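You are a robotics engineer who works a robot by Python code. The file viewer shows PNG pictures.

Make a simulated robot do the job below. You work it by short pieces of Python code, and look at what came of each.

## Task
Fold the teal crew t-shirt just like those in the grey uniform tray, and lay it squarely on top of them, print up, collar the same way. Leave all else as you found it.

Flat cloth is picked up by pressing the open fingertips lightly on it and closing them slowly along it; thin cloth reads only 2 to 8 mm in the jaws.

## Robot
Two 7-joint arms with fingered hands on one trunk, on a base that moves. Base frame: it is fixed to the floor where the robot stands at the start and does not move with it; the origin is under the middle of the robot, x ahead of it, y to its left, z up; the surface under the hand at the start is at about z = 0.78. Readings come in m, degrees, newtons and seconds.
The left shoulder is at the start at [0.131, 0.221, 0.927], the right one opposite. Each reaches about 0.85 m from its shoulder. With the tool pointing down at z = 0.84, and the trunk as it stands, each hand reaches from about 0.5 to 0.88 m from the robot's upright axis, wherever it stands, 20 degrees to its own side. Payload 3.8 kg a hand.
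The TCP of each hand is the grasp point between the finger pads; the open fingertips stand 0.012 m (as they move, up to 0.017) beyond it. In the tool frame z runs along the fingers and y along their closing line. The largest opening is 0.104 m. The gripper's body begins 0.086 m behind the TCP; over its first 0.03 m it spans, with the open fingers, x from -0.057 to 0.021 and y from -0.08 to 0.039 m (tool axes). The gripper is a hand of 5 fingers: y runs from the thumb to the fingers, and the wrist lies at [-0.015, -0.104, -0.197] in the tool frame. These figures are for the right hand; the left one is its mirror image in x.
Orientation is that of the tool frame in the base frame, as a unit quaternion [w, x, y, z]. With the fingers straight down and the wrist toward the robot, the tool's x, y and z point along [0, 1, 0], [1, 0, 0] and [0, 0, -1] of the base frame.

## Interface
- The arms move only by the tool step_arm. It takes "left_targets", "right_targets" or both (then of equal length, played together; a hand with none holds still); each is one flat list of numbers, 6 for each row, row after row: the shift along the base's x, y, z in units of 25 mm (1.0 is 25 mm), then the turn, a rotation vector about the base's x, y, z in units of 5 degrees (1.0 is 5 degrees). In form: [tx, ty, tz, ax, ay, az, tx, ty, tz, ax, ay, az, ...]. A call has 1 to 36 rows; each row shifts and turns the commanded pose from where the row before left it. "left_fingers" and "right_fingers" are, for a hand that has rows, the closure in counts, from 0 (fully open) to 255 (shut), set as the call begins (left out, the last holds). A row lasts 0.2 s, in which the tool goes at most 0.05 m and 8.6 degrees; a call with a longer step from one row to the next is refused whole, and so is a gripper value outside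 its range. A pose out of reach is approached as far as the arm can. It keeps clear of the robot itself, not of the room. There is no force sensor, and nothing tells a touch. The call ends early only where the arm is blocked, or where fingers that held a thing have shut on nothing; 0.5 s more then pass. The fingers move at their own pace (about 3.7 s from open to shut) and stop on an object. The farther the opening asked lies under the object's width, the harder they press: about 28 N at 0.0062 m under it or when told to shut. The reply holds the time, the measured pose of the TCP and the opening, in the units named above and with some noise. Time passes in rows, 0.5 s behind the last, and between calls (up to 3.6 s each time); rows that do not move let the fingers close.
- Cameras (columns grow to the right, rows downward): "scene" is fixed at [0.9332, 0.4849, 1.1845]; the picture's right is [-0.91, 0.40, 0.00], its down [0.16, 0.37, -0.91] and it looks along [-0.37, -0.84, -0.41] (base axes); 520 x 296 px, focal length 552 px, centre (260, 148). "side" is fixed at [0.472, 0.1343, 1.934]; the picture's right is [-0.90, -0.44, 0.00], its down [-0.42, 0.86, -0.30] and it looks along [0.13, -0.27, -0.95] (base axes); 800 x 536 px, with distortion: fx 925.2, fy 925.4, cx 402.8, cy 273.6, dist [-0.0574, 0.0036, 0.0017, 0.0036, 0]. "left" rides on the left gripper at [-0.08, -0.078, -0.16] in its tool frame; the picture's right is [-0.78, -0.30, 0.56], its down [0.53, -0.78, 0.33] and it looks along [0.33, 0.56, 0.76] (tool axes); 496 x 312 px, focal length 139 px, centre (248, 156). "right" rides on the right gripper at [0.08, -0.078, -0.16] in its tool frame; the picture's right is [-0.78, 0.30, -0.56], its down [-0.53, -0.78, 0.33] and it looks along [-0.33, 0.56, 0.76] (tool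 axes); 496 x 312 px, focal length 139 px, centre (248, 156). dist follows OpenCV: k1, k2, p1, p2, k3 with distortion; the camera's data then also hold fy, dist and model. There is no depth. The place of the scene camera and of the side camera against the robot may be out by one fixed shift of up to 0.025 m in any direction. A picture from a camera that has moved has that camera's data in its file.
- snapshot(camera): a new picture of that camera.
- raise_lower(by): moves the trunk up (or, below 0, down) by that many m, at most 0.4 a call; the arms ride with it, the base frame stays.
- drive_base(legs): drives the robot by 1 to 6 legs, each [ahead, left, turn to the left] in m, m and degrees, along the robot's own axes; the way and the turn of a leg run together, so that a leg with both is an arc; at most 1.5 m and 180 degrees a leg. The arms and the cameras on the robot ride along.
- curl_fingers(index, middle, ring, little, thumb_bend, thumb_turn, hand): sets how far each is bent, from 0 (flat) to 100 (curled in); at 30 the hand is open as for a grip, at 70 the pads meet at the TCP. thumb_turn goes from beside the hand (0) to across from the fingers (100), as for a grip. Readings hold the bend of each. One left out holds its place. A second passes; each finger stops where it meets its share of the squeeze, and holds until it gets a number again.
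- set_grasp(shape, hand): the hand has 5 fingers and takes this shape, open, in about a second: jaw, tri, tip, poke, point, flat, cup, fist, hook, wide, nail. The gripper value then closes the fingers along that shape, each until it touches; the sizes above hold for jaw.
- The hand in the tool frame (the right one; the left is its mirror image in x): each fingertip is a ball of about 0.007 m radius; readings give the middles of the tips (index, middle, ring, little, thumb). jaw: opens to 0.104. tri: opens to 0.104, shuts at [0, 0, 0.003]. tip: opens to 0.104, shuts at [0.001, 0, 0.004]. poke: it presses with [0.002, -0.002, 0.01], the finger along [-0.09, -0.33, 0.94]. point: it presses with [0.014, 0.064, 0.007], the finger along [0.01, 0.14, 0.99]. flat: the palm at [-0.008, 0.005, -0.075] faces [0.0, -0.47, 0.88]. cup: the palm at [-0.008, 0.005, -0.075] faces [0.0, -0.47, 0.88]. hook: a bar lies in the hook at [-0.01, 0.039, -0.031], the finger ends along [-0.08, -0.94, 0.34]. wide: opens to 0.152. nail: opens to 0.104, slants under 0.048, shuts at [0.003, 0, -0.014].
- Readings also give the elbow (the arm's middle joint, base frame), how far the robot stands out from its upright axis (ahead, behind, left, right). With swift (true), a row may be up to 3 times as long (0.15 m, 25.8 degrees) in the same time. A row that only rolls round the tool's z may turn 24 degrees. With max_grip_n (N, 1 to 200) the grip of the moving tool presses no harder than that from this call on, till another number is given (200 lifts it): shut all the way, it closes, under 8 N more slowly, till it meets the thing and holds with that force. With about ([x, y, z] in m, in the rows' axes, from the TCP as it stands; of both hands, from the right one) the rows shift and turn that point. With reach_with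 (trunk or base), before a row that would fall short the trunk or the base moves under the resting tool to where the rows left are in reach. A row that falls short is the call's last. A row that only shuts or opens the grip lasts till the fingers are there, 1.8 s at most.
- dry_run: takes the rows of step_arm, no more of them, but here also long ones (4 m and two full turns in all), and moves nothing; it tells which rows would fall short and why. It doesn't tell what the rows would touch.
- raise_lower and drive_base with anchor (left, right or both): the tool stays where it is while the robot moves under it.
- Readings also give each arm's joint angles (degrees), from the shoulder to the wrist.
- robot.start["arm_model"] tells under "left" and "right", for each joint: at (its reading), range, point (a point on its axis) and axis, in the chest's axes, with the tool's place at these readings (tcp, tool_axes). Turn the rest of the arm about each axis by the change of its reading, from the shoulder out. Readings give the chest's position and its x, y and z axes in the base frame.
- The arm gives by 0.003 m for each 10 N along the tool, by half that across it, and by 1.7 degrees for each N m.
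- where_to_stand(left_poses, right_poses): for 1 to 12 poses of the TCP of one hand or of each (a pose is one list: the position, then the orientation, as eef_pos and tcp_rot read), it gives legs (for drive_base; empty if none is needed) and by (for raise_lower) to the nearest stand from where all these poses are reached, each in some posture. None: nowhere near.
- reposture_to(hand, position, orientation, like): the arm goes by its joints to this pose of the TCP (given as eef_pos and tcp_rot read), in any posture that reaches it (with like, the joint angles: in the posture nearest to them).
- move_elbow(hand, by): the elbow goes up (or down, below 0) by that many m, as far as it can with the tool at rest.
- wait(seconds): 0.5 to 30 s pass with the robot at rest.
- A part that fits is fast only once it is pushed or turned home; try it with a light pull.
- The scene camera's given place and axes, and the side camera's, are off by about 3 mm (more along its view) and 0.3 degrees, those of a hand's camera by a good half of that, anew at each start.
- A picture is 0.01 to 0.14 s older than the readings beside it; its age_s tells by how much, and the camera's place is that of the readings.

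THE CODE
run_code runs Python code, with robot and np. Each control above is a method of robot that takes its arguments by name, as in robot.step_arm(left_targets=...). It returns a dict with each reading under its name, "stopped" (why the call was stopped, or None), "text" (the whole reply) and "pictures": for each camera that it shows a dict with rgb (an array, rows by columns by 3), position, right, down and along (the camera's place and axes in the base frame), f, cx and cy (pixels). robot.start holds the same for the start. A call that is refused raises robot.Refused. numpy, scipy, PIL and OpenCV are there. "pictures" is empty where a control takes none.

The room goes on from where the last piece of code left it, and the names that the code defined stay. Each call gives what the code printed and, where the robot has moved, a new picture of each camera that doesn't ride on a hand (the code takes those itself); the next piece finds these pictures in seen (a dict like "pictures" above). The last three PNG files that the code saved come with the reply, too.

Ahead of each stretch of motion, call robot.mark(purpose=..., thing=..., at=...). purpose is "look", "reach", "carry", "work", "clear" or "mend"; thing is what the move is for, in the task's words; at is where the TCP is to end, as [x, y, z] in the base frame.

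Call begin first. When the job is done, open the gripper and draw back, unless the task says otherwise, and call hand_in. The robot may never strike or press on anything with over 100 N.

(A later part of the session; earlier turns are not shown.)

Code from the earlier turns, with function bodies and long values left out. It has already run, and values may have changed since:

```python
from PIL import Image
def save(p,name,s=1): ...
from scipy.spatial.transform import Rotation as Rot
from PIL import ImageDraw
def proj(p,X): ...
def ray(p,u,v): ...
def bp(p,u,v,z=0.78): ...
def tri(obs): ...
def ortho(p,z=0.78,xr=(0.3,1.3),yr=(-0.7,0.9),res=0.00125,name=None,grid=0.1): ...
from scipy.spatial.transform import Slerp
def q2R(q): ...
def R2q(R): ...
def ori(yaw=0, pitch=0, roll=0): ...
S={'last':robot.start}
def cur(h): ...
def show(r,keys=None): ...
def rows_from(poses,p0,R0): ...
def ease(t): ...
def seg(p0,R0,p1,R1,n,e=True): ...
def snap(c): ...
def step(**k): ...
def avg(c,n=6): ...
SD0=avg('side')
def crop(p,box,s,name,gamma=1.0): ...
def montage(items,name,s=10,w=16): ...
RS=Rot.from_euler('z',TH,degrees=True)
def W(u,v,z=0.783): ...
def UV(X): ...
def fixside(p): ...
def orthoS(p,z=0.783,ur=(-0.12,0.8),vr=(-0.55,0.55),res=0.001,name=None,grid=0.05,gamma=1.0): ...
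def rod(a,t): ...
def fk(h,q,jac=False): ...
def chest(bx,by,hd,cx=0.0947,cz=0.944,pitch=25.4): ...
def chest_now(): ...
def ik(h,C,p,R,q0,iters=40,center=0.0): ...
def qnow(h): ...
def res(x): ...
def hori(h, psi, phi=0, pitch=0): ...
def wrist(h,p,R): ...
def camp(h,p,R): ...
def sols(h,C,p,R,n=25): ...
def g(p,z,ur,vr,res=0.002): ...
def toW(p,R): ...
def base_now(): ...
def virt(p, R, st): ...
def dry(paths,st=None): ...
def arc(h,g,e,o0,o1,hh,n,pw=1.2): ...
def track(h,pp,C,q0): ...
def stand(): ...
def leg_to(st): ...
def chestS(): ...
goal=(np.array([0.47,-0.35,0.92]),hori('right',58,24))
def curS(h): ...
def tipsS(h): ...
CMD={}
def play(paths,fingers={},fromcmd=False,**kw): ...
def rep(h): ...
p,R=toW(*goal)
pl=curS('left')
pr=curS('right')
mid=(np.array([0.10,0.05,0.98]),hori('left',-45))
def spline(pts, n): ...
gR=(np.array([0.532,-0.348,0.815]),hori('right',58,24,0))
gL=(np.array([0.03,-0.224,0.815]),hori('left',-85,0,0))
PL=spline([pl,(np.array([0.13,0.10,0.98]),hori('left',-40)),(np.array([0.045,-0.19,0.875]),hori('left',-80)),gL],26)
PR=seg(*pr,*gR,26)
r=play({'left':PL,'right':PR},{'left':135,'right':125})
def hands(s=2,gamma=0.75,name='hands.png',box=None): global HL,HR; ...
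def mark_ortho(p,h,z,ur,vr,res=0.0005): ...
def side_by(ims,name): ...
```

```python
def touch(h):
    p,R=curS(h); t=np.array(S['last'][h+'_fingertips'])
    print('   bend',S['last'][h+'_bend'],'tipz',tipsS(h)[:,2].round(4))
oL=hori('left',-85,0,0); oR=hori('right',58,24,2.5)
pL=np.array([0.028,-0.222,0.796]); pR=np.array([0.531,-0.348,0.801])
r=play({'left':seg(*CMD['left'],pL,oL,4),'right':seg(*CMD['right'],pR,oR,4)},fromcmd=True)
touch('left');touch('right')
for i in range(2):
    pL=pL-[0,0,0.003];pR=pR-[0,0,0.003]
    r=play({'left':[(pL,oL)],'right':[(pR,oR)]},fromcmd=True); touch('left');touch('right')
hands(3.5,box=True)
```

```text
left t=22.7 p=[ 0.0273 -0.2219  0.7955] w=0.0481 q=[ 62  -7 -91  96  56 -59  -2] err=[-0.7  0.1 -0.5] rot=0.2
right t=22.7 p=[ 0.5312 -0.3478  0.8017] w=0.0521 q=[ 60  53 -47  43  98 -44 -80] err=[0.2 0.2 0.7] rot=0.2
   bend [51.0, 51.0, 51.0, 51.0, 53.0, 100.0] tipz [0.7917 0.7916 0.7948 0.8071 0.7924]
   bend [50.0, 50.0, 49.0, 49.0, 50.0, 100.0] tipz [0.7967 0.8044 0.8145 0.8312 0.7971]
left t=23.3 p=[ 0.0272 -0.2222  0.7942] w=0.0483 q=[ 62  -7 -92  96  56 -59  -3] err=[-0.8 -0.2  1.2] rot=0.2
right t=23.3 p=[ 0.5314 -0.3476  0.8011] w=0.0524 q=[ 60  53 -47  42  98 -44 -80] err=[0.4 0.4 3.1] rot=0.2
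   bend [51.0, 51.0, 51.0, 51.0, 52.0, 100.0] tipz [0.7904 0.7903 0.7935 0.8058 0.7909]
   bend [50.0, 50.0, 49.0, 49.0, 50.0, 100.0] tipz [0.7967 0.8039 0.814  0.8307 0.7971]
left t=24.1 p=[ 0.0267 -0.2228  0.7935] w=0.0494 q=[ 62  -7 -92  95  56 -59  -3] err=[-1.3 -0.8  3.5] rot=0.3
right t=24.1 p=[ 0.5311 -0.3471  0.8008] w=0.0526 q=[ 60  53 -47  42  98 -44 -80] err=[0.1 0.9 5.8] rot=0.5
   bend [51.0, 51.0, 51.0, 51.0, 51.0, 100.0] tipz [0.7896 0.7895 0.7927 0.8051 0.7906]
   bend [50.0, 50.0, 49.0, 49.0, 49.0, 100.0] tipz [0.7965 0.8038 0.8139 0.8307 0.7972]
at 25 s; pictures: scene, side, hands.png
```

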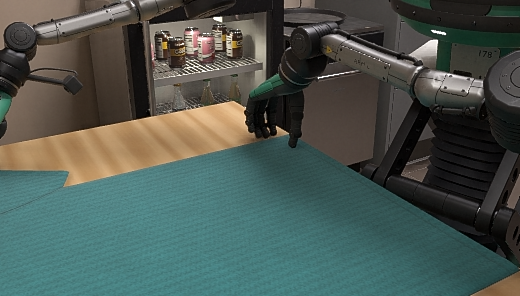

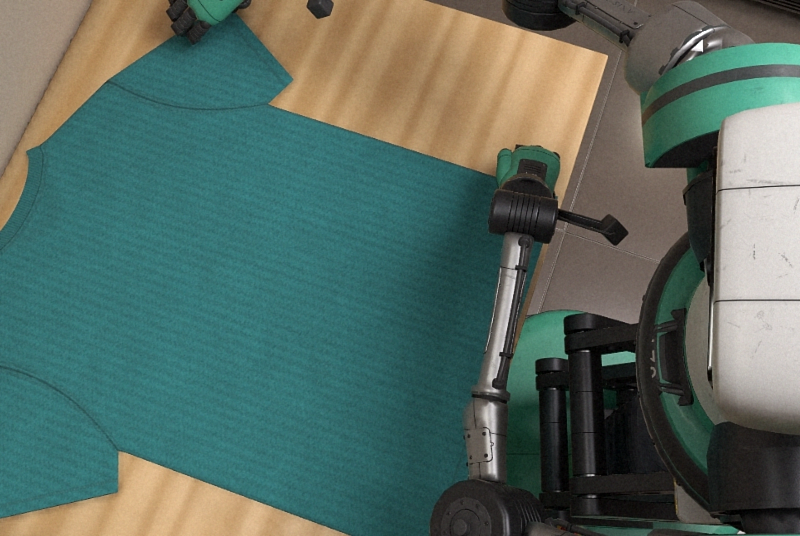

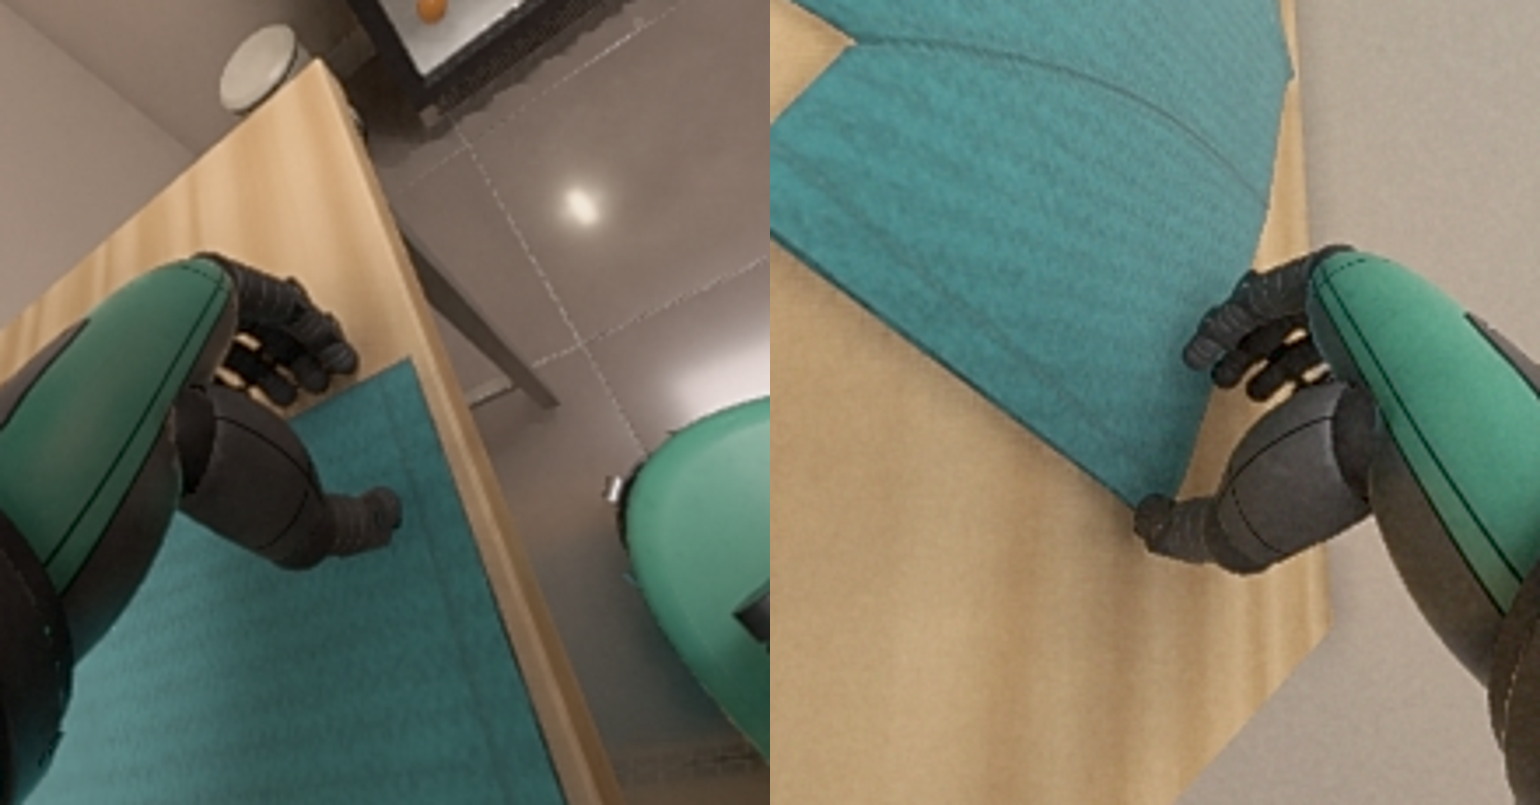

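```python
def lin(p0,p1,R,n): return [(np.array(p0)+(np.array(p1)-p0)*i/n,R) for i in range(1,n+1)]
dirv=lambda a: np.array([np.cos(np.radians(a)),np.sin(np.radians(a)),0])
pL=np.array([0.028,-0.222,0.7922]); pR=np.array([0.531,-0.348,0.799])
pL1=pL-0.020*dirv(-85); pR1=pR+0.021*dirv(58)
r=play({'left':[(pL,oL)]+lin(pL,pL1,oL,8)+[(pL1,oL)],'right':[(pR,oR)]+lin(pR,pR1,oR,8)+[(pR1,oR)]},{'left':255,'right':255},fromcmd=True)
touch('left');touch('right')
hands(3.5,box=True)
```

```text
left t=27.8 p=[ 0.0257 -0.2029  0.795 ] w=0.0000 q=[ 62  -3 -91  99  56 -59  -3] err=[-0.5 -0.8  2.8] rot=0.1
right t=27.8 p=[ 0.5424 -0.3286  0.8024] w=0.0000 q=[ 63  50 -48  39  96 -44 -80] err=[0.3 1.6 3.4] rot=0.3
   bend [70.0, 71.0, 72.0, 72.0, 68.0, 100.0] tipz [0.7909 0.7901 0.7951 0.8066 0.7917]
   bend [69.0, 71.0, 72.0, 71.0, 70.0, 100.0] tipz [0.7955 0.8027 0.8132 0.8303 0.7976]
at 28 s; pictures: scene, side, hands.png
```

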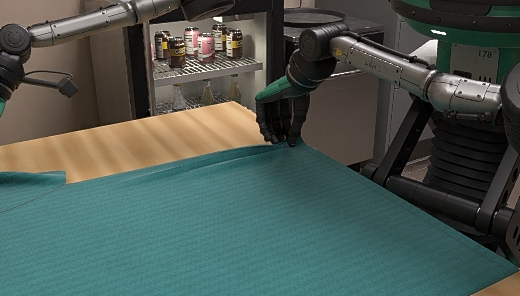

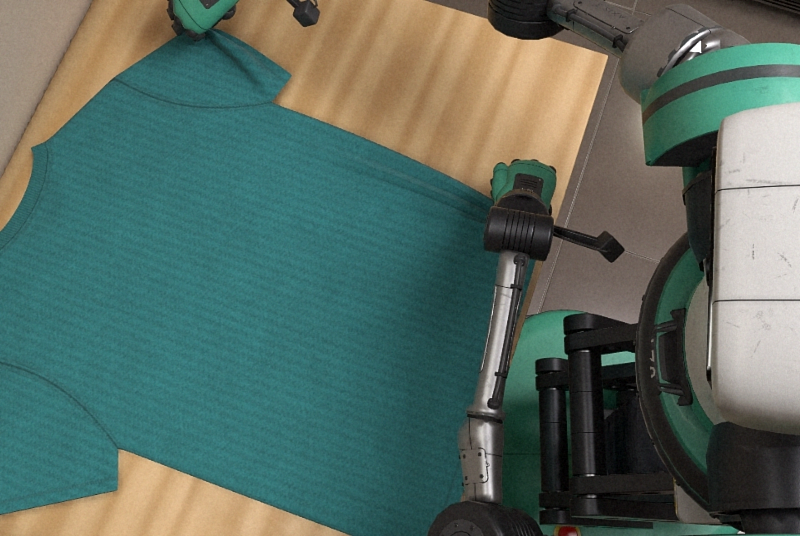

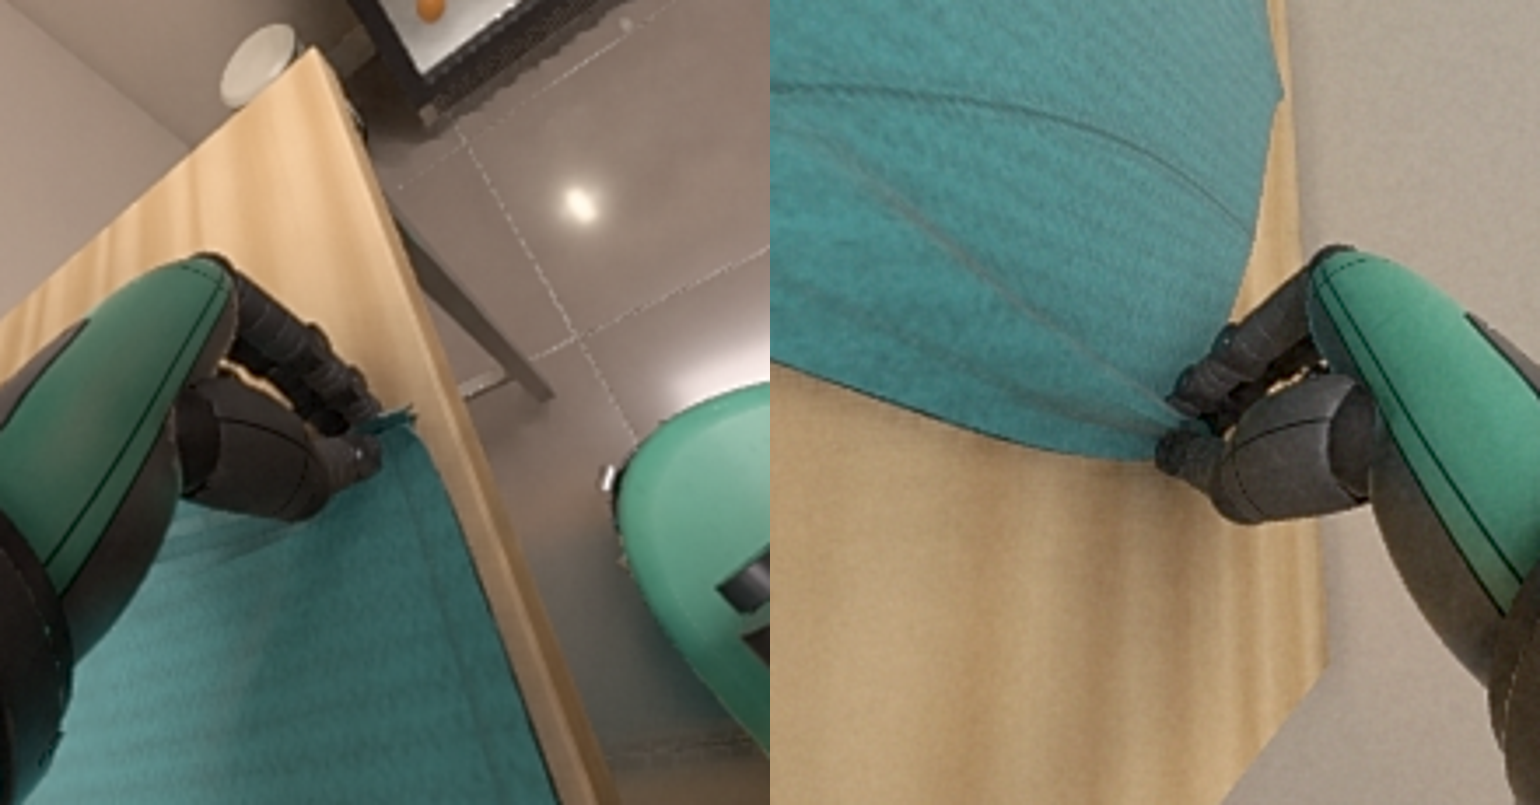

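```python
robot.mark(purpose='work',thing='teal t-shirt, fold right side in',at=[float(x) for x in W(0.54,0.035,0.815)])
AR=arc('right',[0.542,-0.329,0.802],[0.542,0.035,0.818],(58,24,2.5),(78,42,-8),0.135,22,pw=1.0)
AL=arc('left',[0.026,-0.202,0.795],[0.026,-0.088,0.812],(-85,0,0),(-90,0,25),0.04,22,pw=1.0)
dry({'left':AL,'right':AR})
r=play({'left':AL[:11],'right':AR[:11]},fromcmd=True)
hands(1.7)
```

```text
every row is in reach
left t=31.8 p=[ 0.0258 -0.1448  0.8428] w=0.0000 q=[ 61  15 -84 115  65 -52 -13] err=[-0.2  0.2 -0.7] rot=0.1
right t=31.8 p=[ 0.542  -0.1468  0.9448] w=0.0000 q=[ 79  48 -62  67  71 -52 -47] err=[ 0.   0.2 -0.2] rot=0.3
at 32 s; pictures: scene, side, hands.png
```

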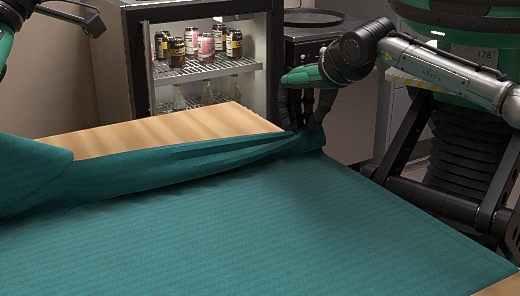

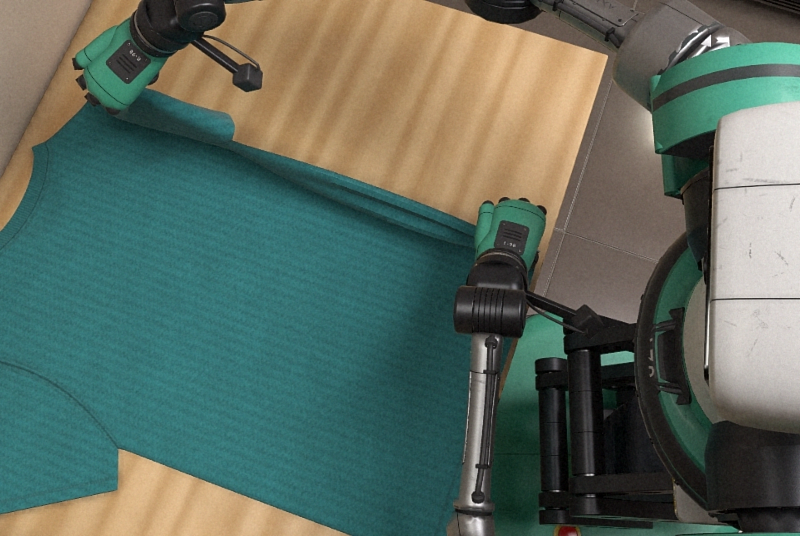

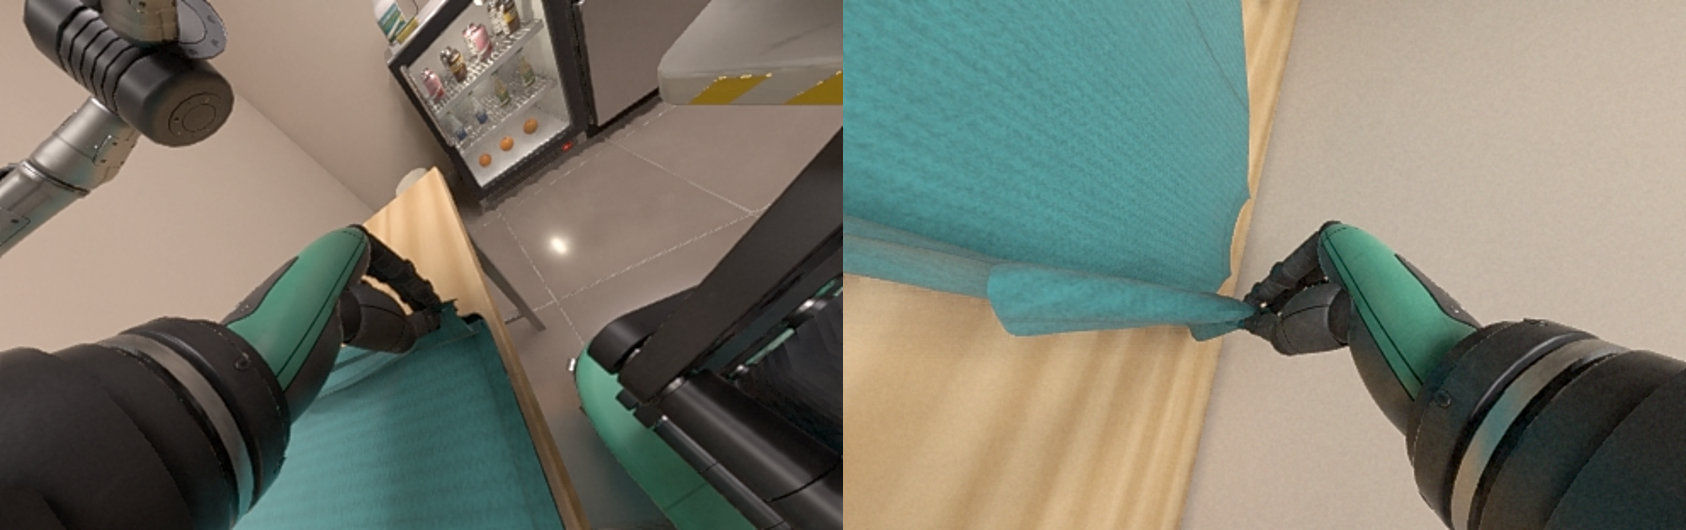

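```python
r=play({'left':AL[11:],'right':AR[11:]},fromcmd=True)
hands(1.7)
def sideo(name='a.png',z=0.788,**k):
    global SD
    SD=fixside(avg('side',3)); return orthoS(SD,z,ur=k.get('ur',(-0.1,0.76)),vr=k.get('vr',(-0.4,0.42)),name=name,gamma=0.8,res=k.get('res',0.001))
sideo()
```

```text
left t=34.7 p=[ 0.0261 -0.0879  0.8117] w=0.0000 q=[ 52  31 -82 115  88 -40 -46] err=[ 0.1  0.1 -0.3] rot=0.3
right t=34.7 p=[0.5416 0.0355 0.818 ] w=0.0000 q=[ 75  19 -69  44  54 -35 -48] err=[-0.4  0.5  0. ] rot=0.4
at 35 s; pictures: scene, side, hands.png, a.png
```

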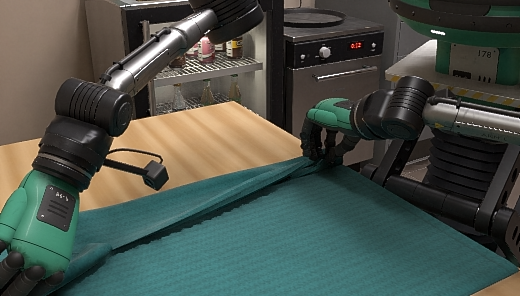

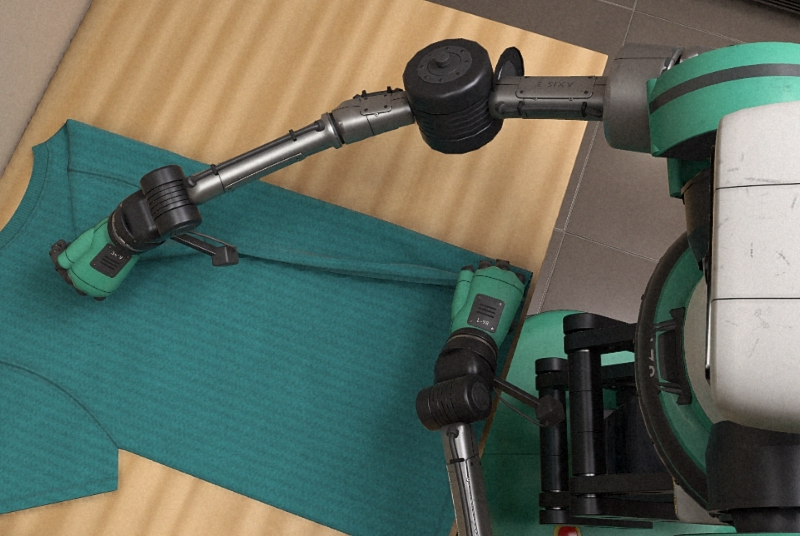

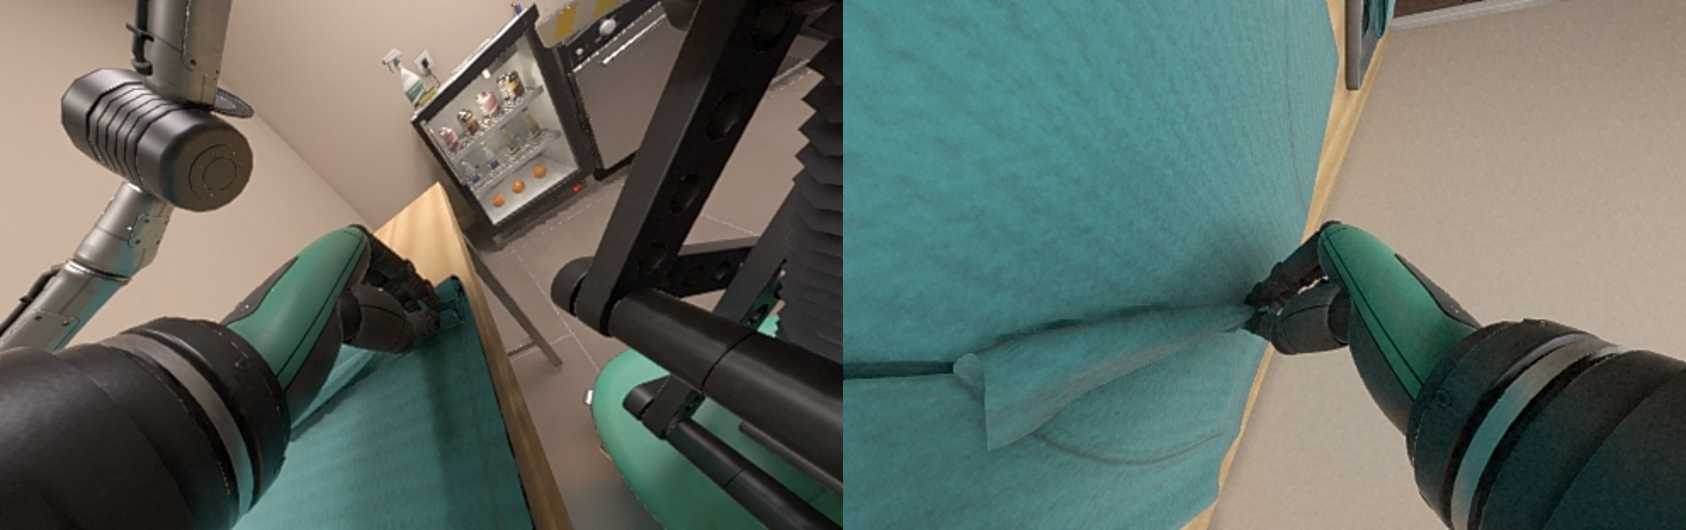

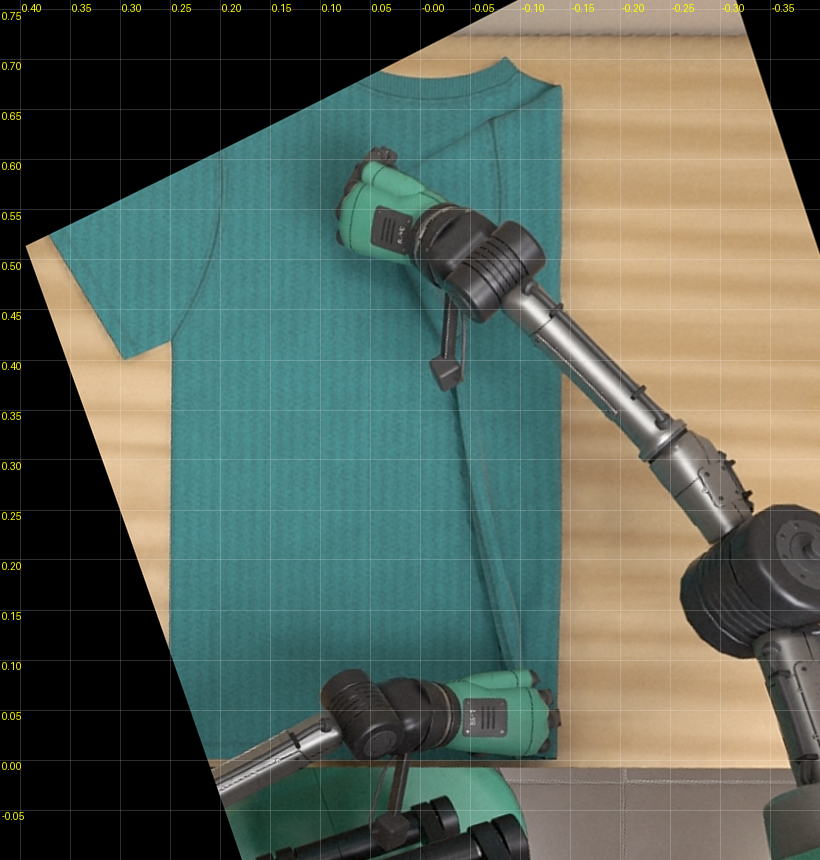

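```python
robot.mark(purpose='clear',thing='teal t-shirt, right side',at=[float(x) for x in W(0.52,0.11,0.86)])
QR=seg(*CMD['right'],[0.542,0.055,0.813],hori('right',80,42,5),6,e=False)
QR+=seg(*QR[-1],[0.538,0.105,0.813],hori('right',80,42,8),5,e=False)
QR+=seg(*QR[-1],[0.50,0.11,0.875],hori('right',70,35,5),4)
QL=seg(*CMD['left'],[0.026,-0.068,0.807],hori('left',-90,0,5),6,e=False)
QL+=seg(*QL[-1],[0.026,-0.005,0.806],hori('left',-90,0,0),5,e=False)
QL+=seg(*QL[-1],[0.05,0.04,0.875],hori('left',-80,0,0),4)
dry({'left':QL,'right':QR})
r=play({'left':QL,'right':QR},{'left':150,'right':150},fromcmd=True)
hands(1.7); sideo()
```

```text
every row is in reach
left t=38.3 p=[0.0494 0.0403 0.8743] w=0.0435 q=[ 71  42 -78 128  81 -61 -18] err=[-0.6  0.3 -0.7] rot=0.1
right t=38.3 p=[0.5008 0.1102 0.8751] w=0.0424 q=[ 74  19 -65  58  41 -41 -19] err=[0.8 0.2 0.1] rot=0.4
at 38 s; pictures: scene, side, hands.png, a.png
```

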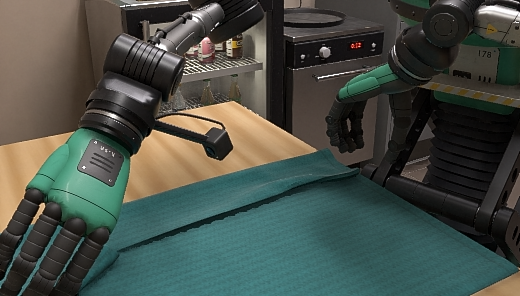

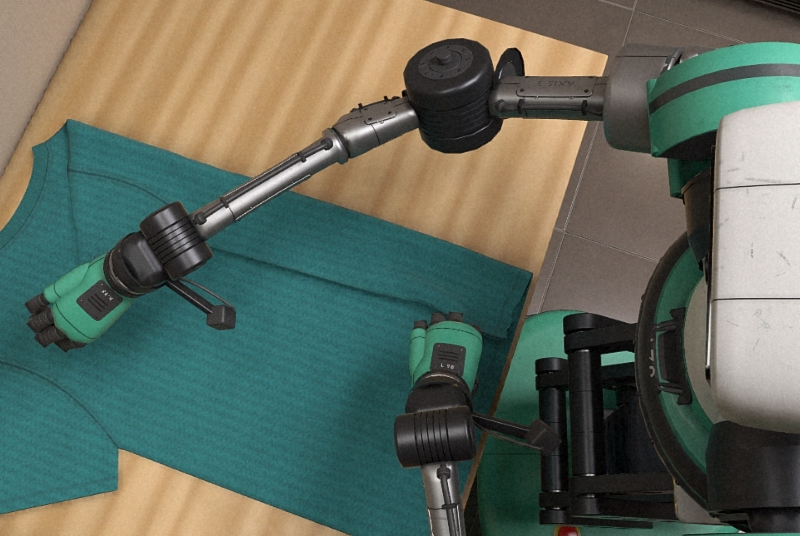

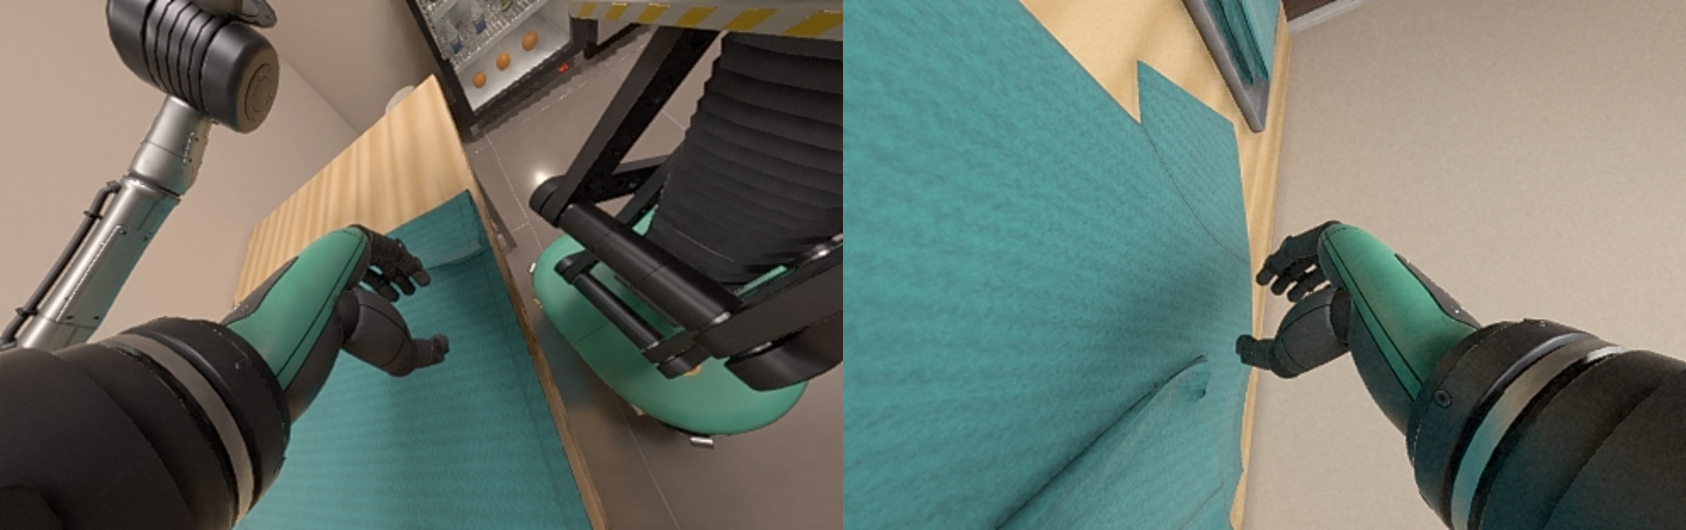

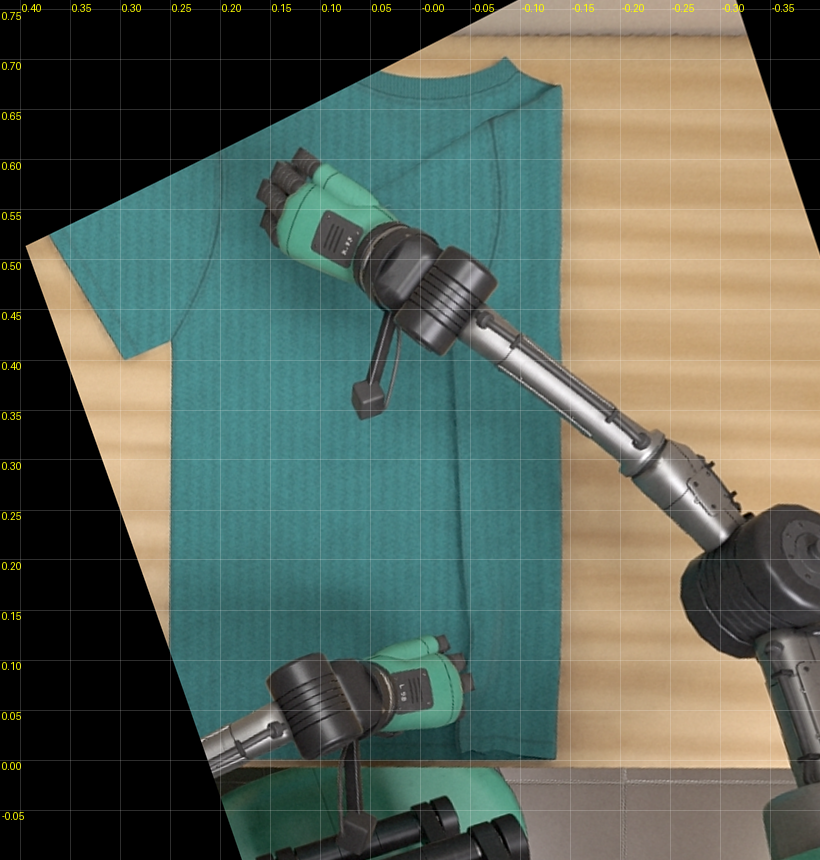

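```python
ST2=(-0.249,0.035,-18)
print(stand(),leg_to(ST2))
robot.mark(purpose='reach',thing='teal t-shirt, left sleeve and hem corner',at=[float(x) for x in W(0.531,0.346,0.80)])
r=robot.drive_base(legs=[leg_to(ST2)]); S['last']=r; print(r['stopped'],stand()); CMD.clear()
rep('left');rep('right')
hands(1.7); sideo()
```

```text
[-0.2489511  -0.0378464  18.10611724] [1.8870187746795362e-05, 0.07406586870484036, -36.10611723921072]
None [ -0.24267021   0.03473239 -18.39678781]
left t=40.5 p=[ 0.0342 -0.0812  0.8747] w=0.0435 q=[ 71  42 -78 128  81 -62 -18]
right t=40.5 p=[ 0.4382 -0.2927  0.8753] w=0.0424 q=[ 74  19 -65  58  41 -41 -19]
at 40 s; pictures: scene, side, hands.png, a.png
```

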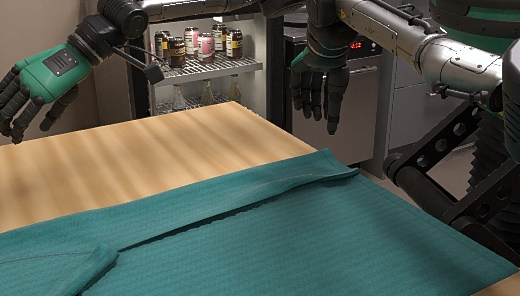

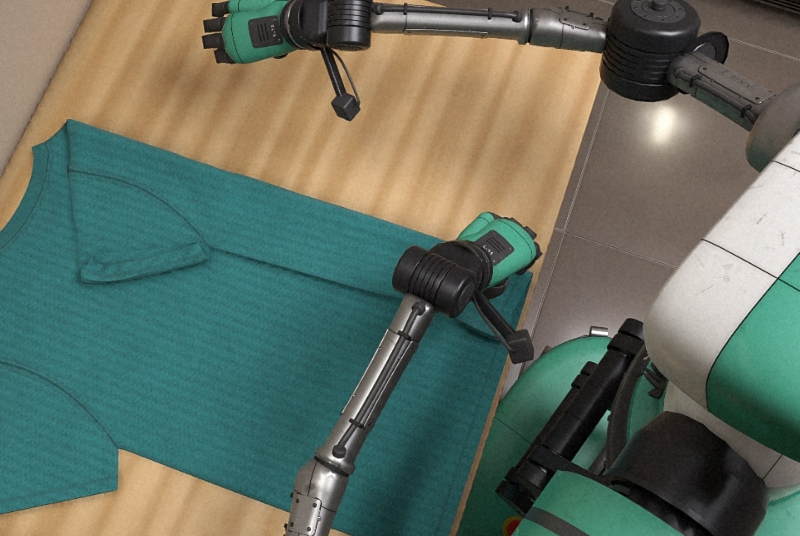

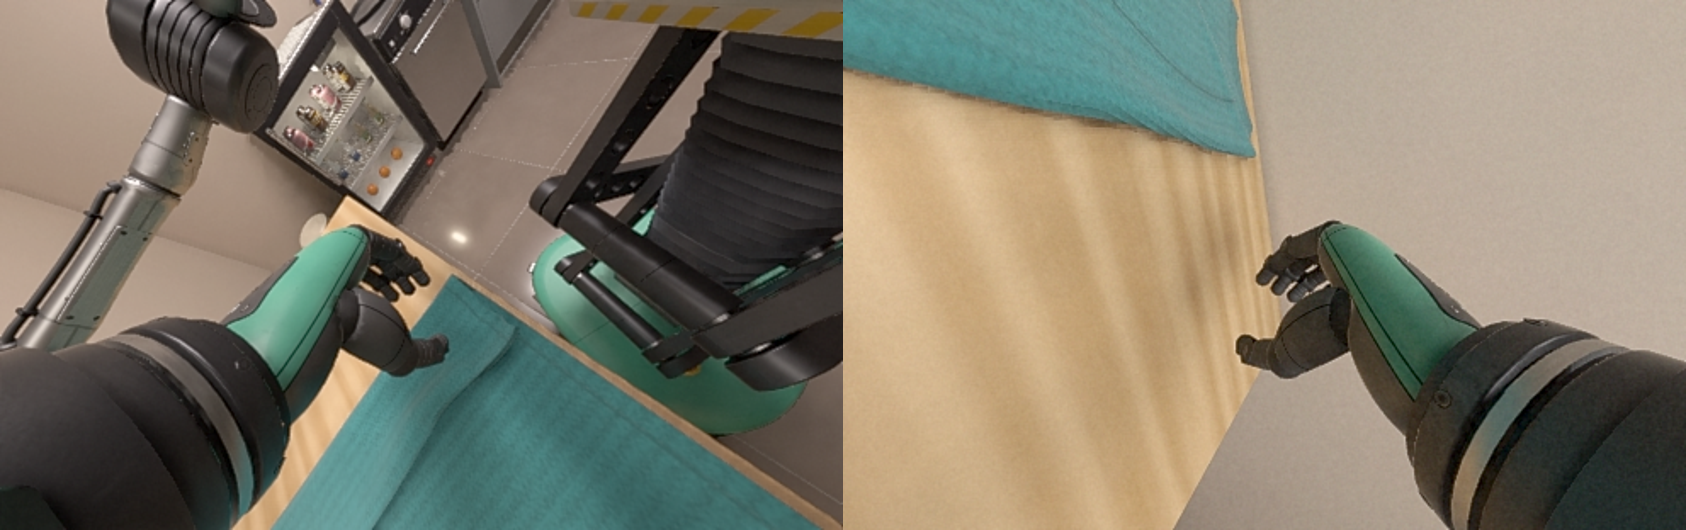

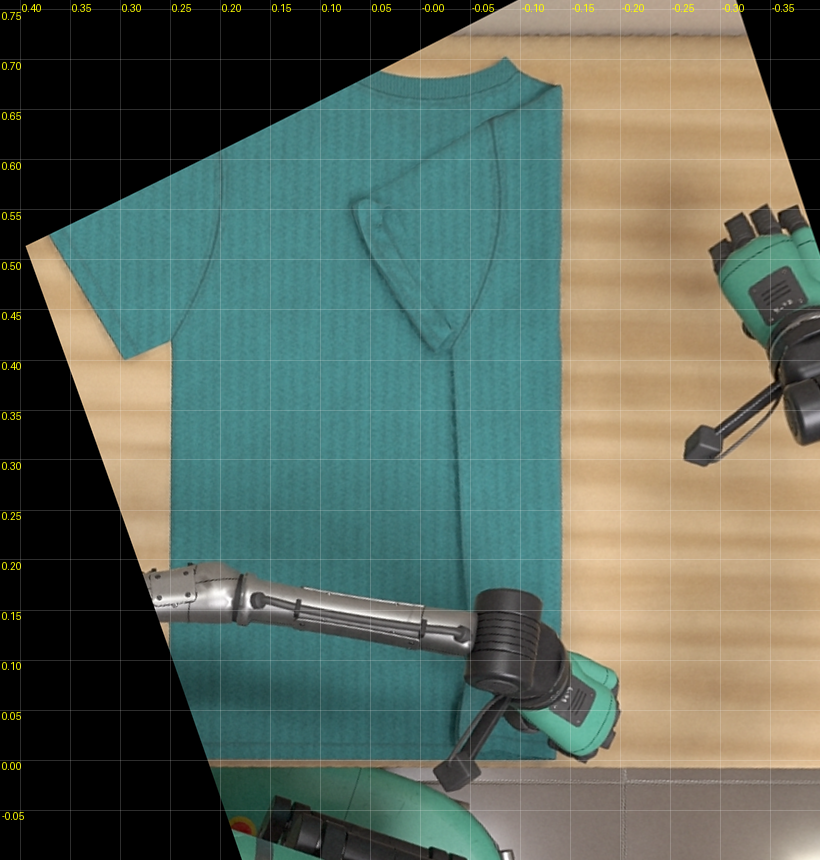

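```python
SC=avg('scene',4)
crop(SC,(0,130,400,296),4,'b.png',0.7)
im=orthoS(SD,0.79,(0.36,0.62),(-0.12,0.14),0.0003,grid=0.02,gamma=0.7); 
a=np.asarray(im,float); a=np.clip((a-a.mean((0,1)))*2.5+128,0,255); Image.fromarray(a.astype(np.uint8)).save('a.png')
crop(HL,(200,140,340,312),6,'c.png',0.6)
```

```text
at 40 s; pictures: b.png, a.png, c.png
```

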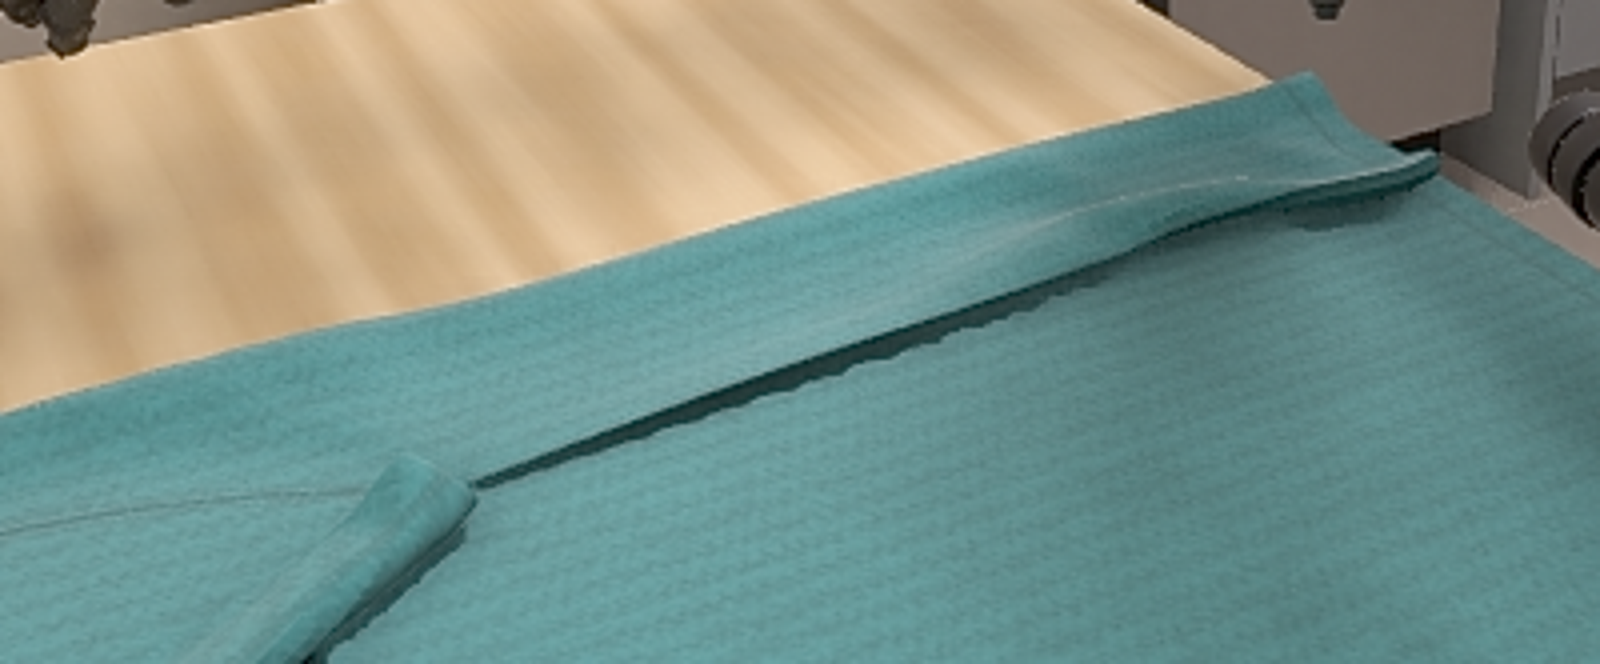

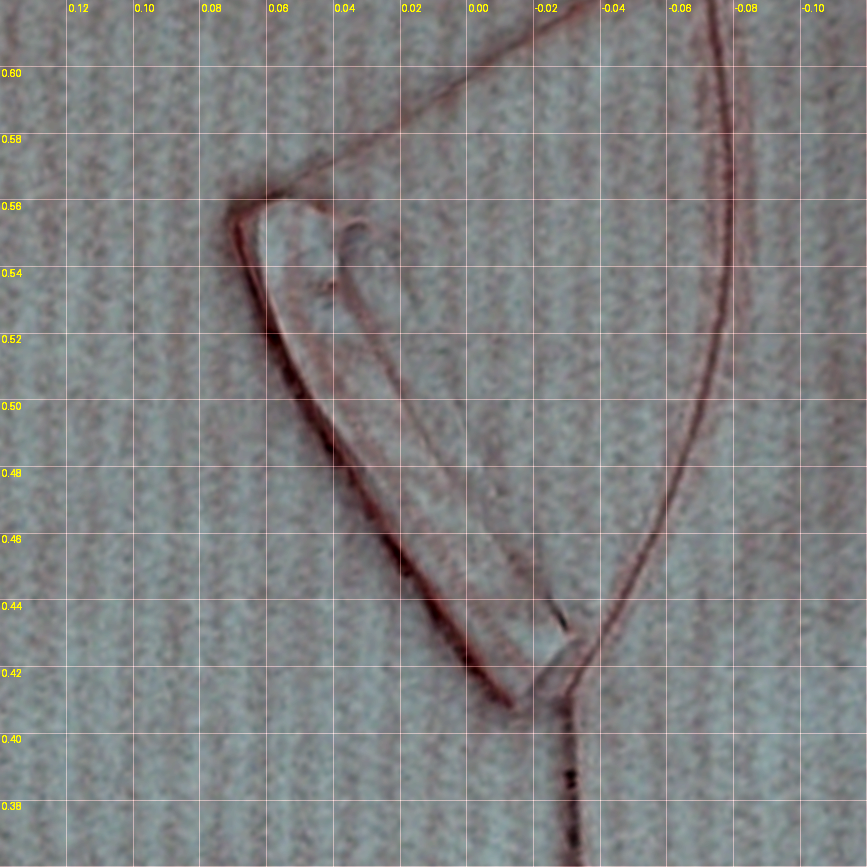

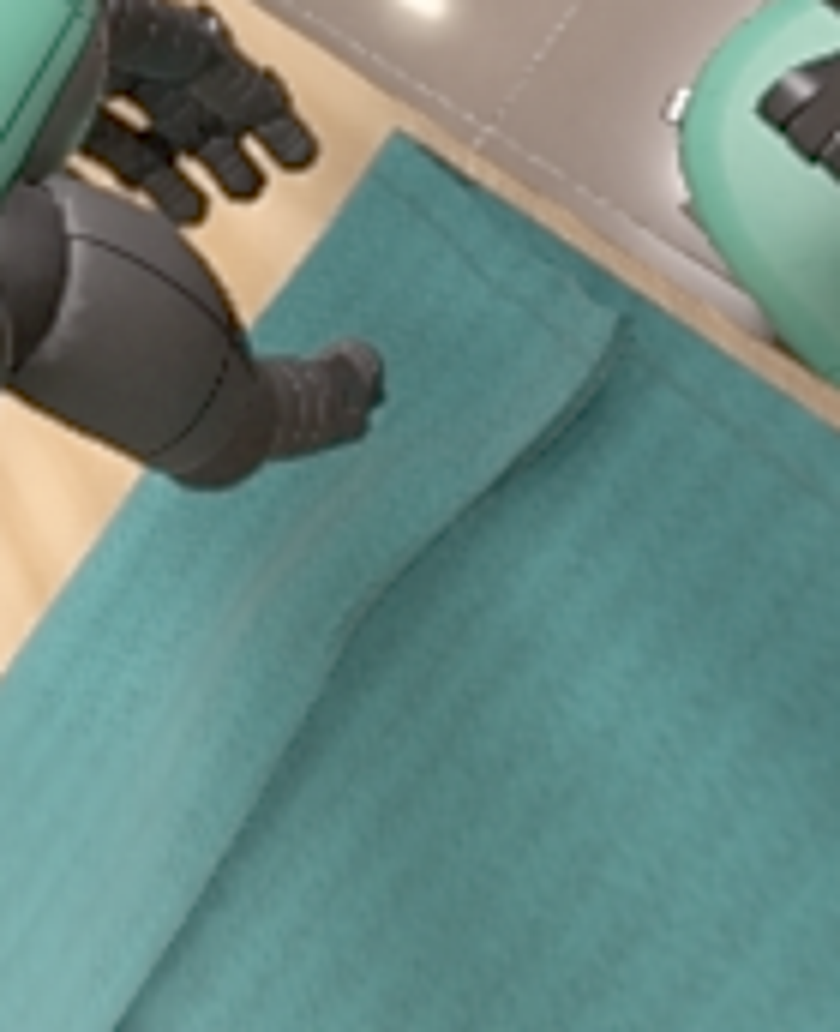

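```python
oS=hori('left',-56,10,-14)
tl=np.array(S['last']['left_fingertips']); off=oS.apply(tl[:2].mean(0)); print(oS.apply(tl).round(4))
st0=np.array([0.513,0.007,0.803])-off
print('TCP',st0)
pl=curS('left');pr=curS('right')
PL=spline([pl,(np.array([0.28,0.0,0.885]),hori('left',-72,8,-5)),(st0+[-0.03,0,0.035],oS),(st0,oS)],18)
oR=hori('right',85,0,0); gR=(np.array([0.028,0.226,0.815]),oR)
PR=spline([pr,(np.array([0.25,-0.26,0.885]),hori('right',50,20,2)),(np.array([0.08,-0.05,0.885]),hori('right',70,5,0)),(np.array([0.035,0.18,0.85]),oR),gR],24)
PLf=PL+[PL[-1]]*6
print('min hand gap',min(np.linalg.norm(wrist('left',*a)-wrist('right',*b)) for a,b in zip(PLf,PR)),min(np.linalg.norm(a[0]-b[0]) for a,b in zip(PLf,PR)))
dry({'left':PLf,'right':PR})
```

```text
[[ 0.0105 -0.0244 -0.0111]
 [ 0.0254 -0.017  -0.0077]
 [ 0.0386 -0.01   -0.0022]
 [ 0.053  -0.0059  0.0104]
 [-0.0153  0.0244  0.0045]]
TCP [0.49502846 0.02767758 0.81236531]
min hand gap 0.3366193889870552 0.23254787074168654
every row is in reach
at 40 s; pictures: scene, side
```

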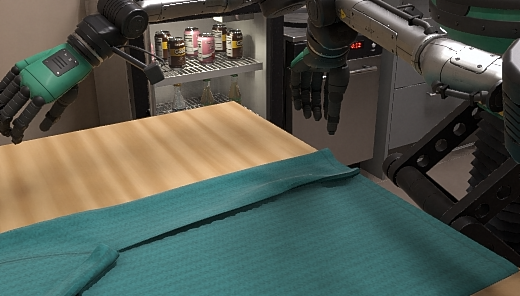

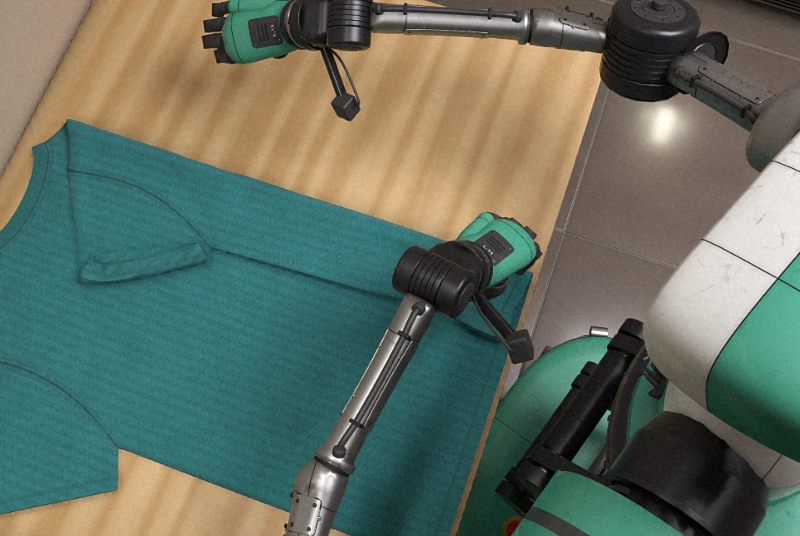

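```python
robot.mark(purpose='work',thing='teal t-shirt, smooth the right cuff flat',at=[float(x) for x in W(*(st0-0.075*dirv(-56)))])
r=play({'left':PLf,'right':PR},{'right':135})
touch('left')
hands(3.5,box=True)
side_by([mark_ortho(HL,'left',0.793,(0.36,0.66),(-0.16,0.14)),mark_ortho(HR,'right',0.783,(-0.06,0.2),(0.08,0.34))],'a.png')
```

```text
left t=45.8 p=[0.495  0.028  0.8123] w=0.0435 q=[ 82  16 -70  28  73 -59 -32] err=[-0.   0.3 -0.1] rot=0.2
right t=45.8 p=[0.0283 0.2264 0.815 ] w=0.0473 q=[ 64  -7 -90  98  58 -61  -2] err=[0.3 0.4 0. ] rot=0.3
   bend [54.0, 54.0, 53.0, 54.0, 53.0, 100.0] tipz [0.8013 0.8047 0.8101 0.8227 0.8168]
at 46 s; pictures: scene, side, hands.png, a.png
```

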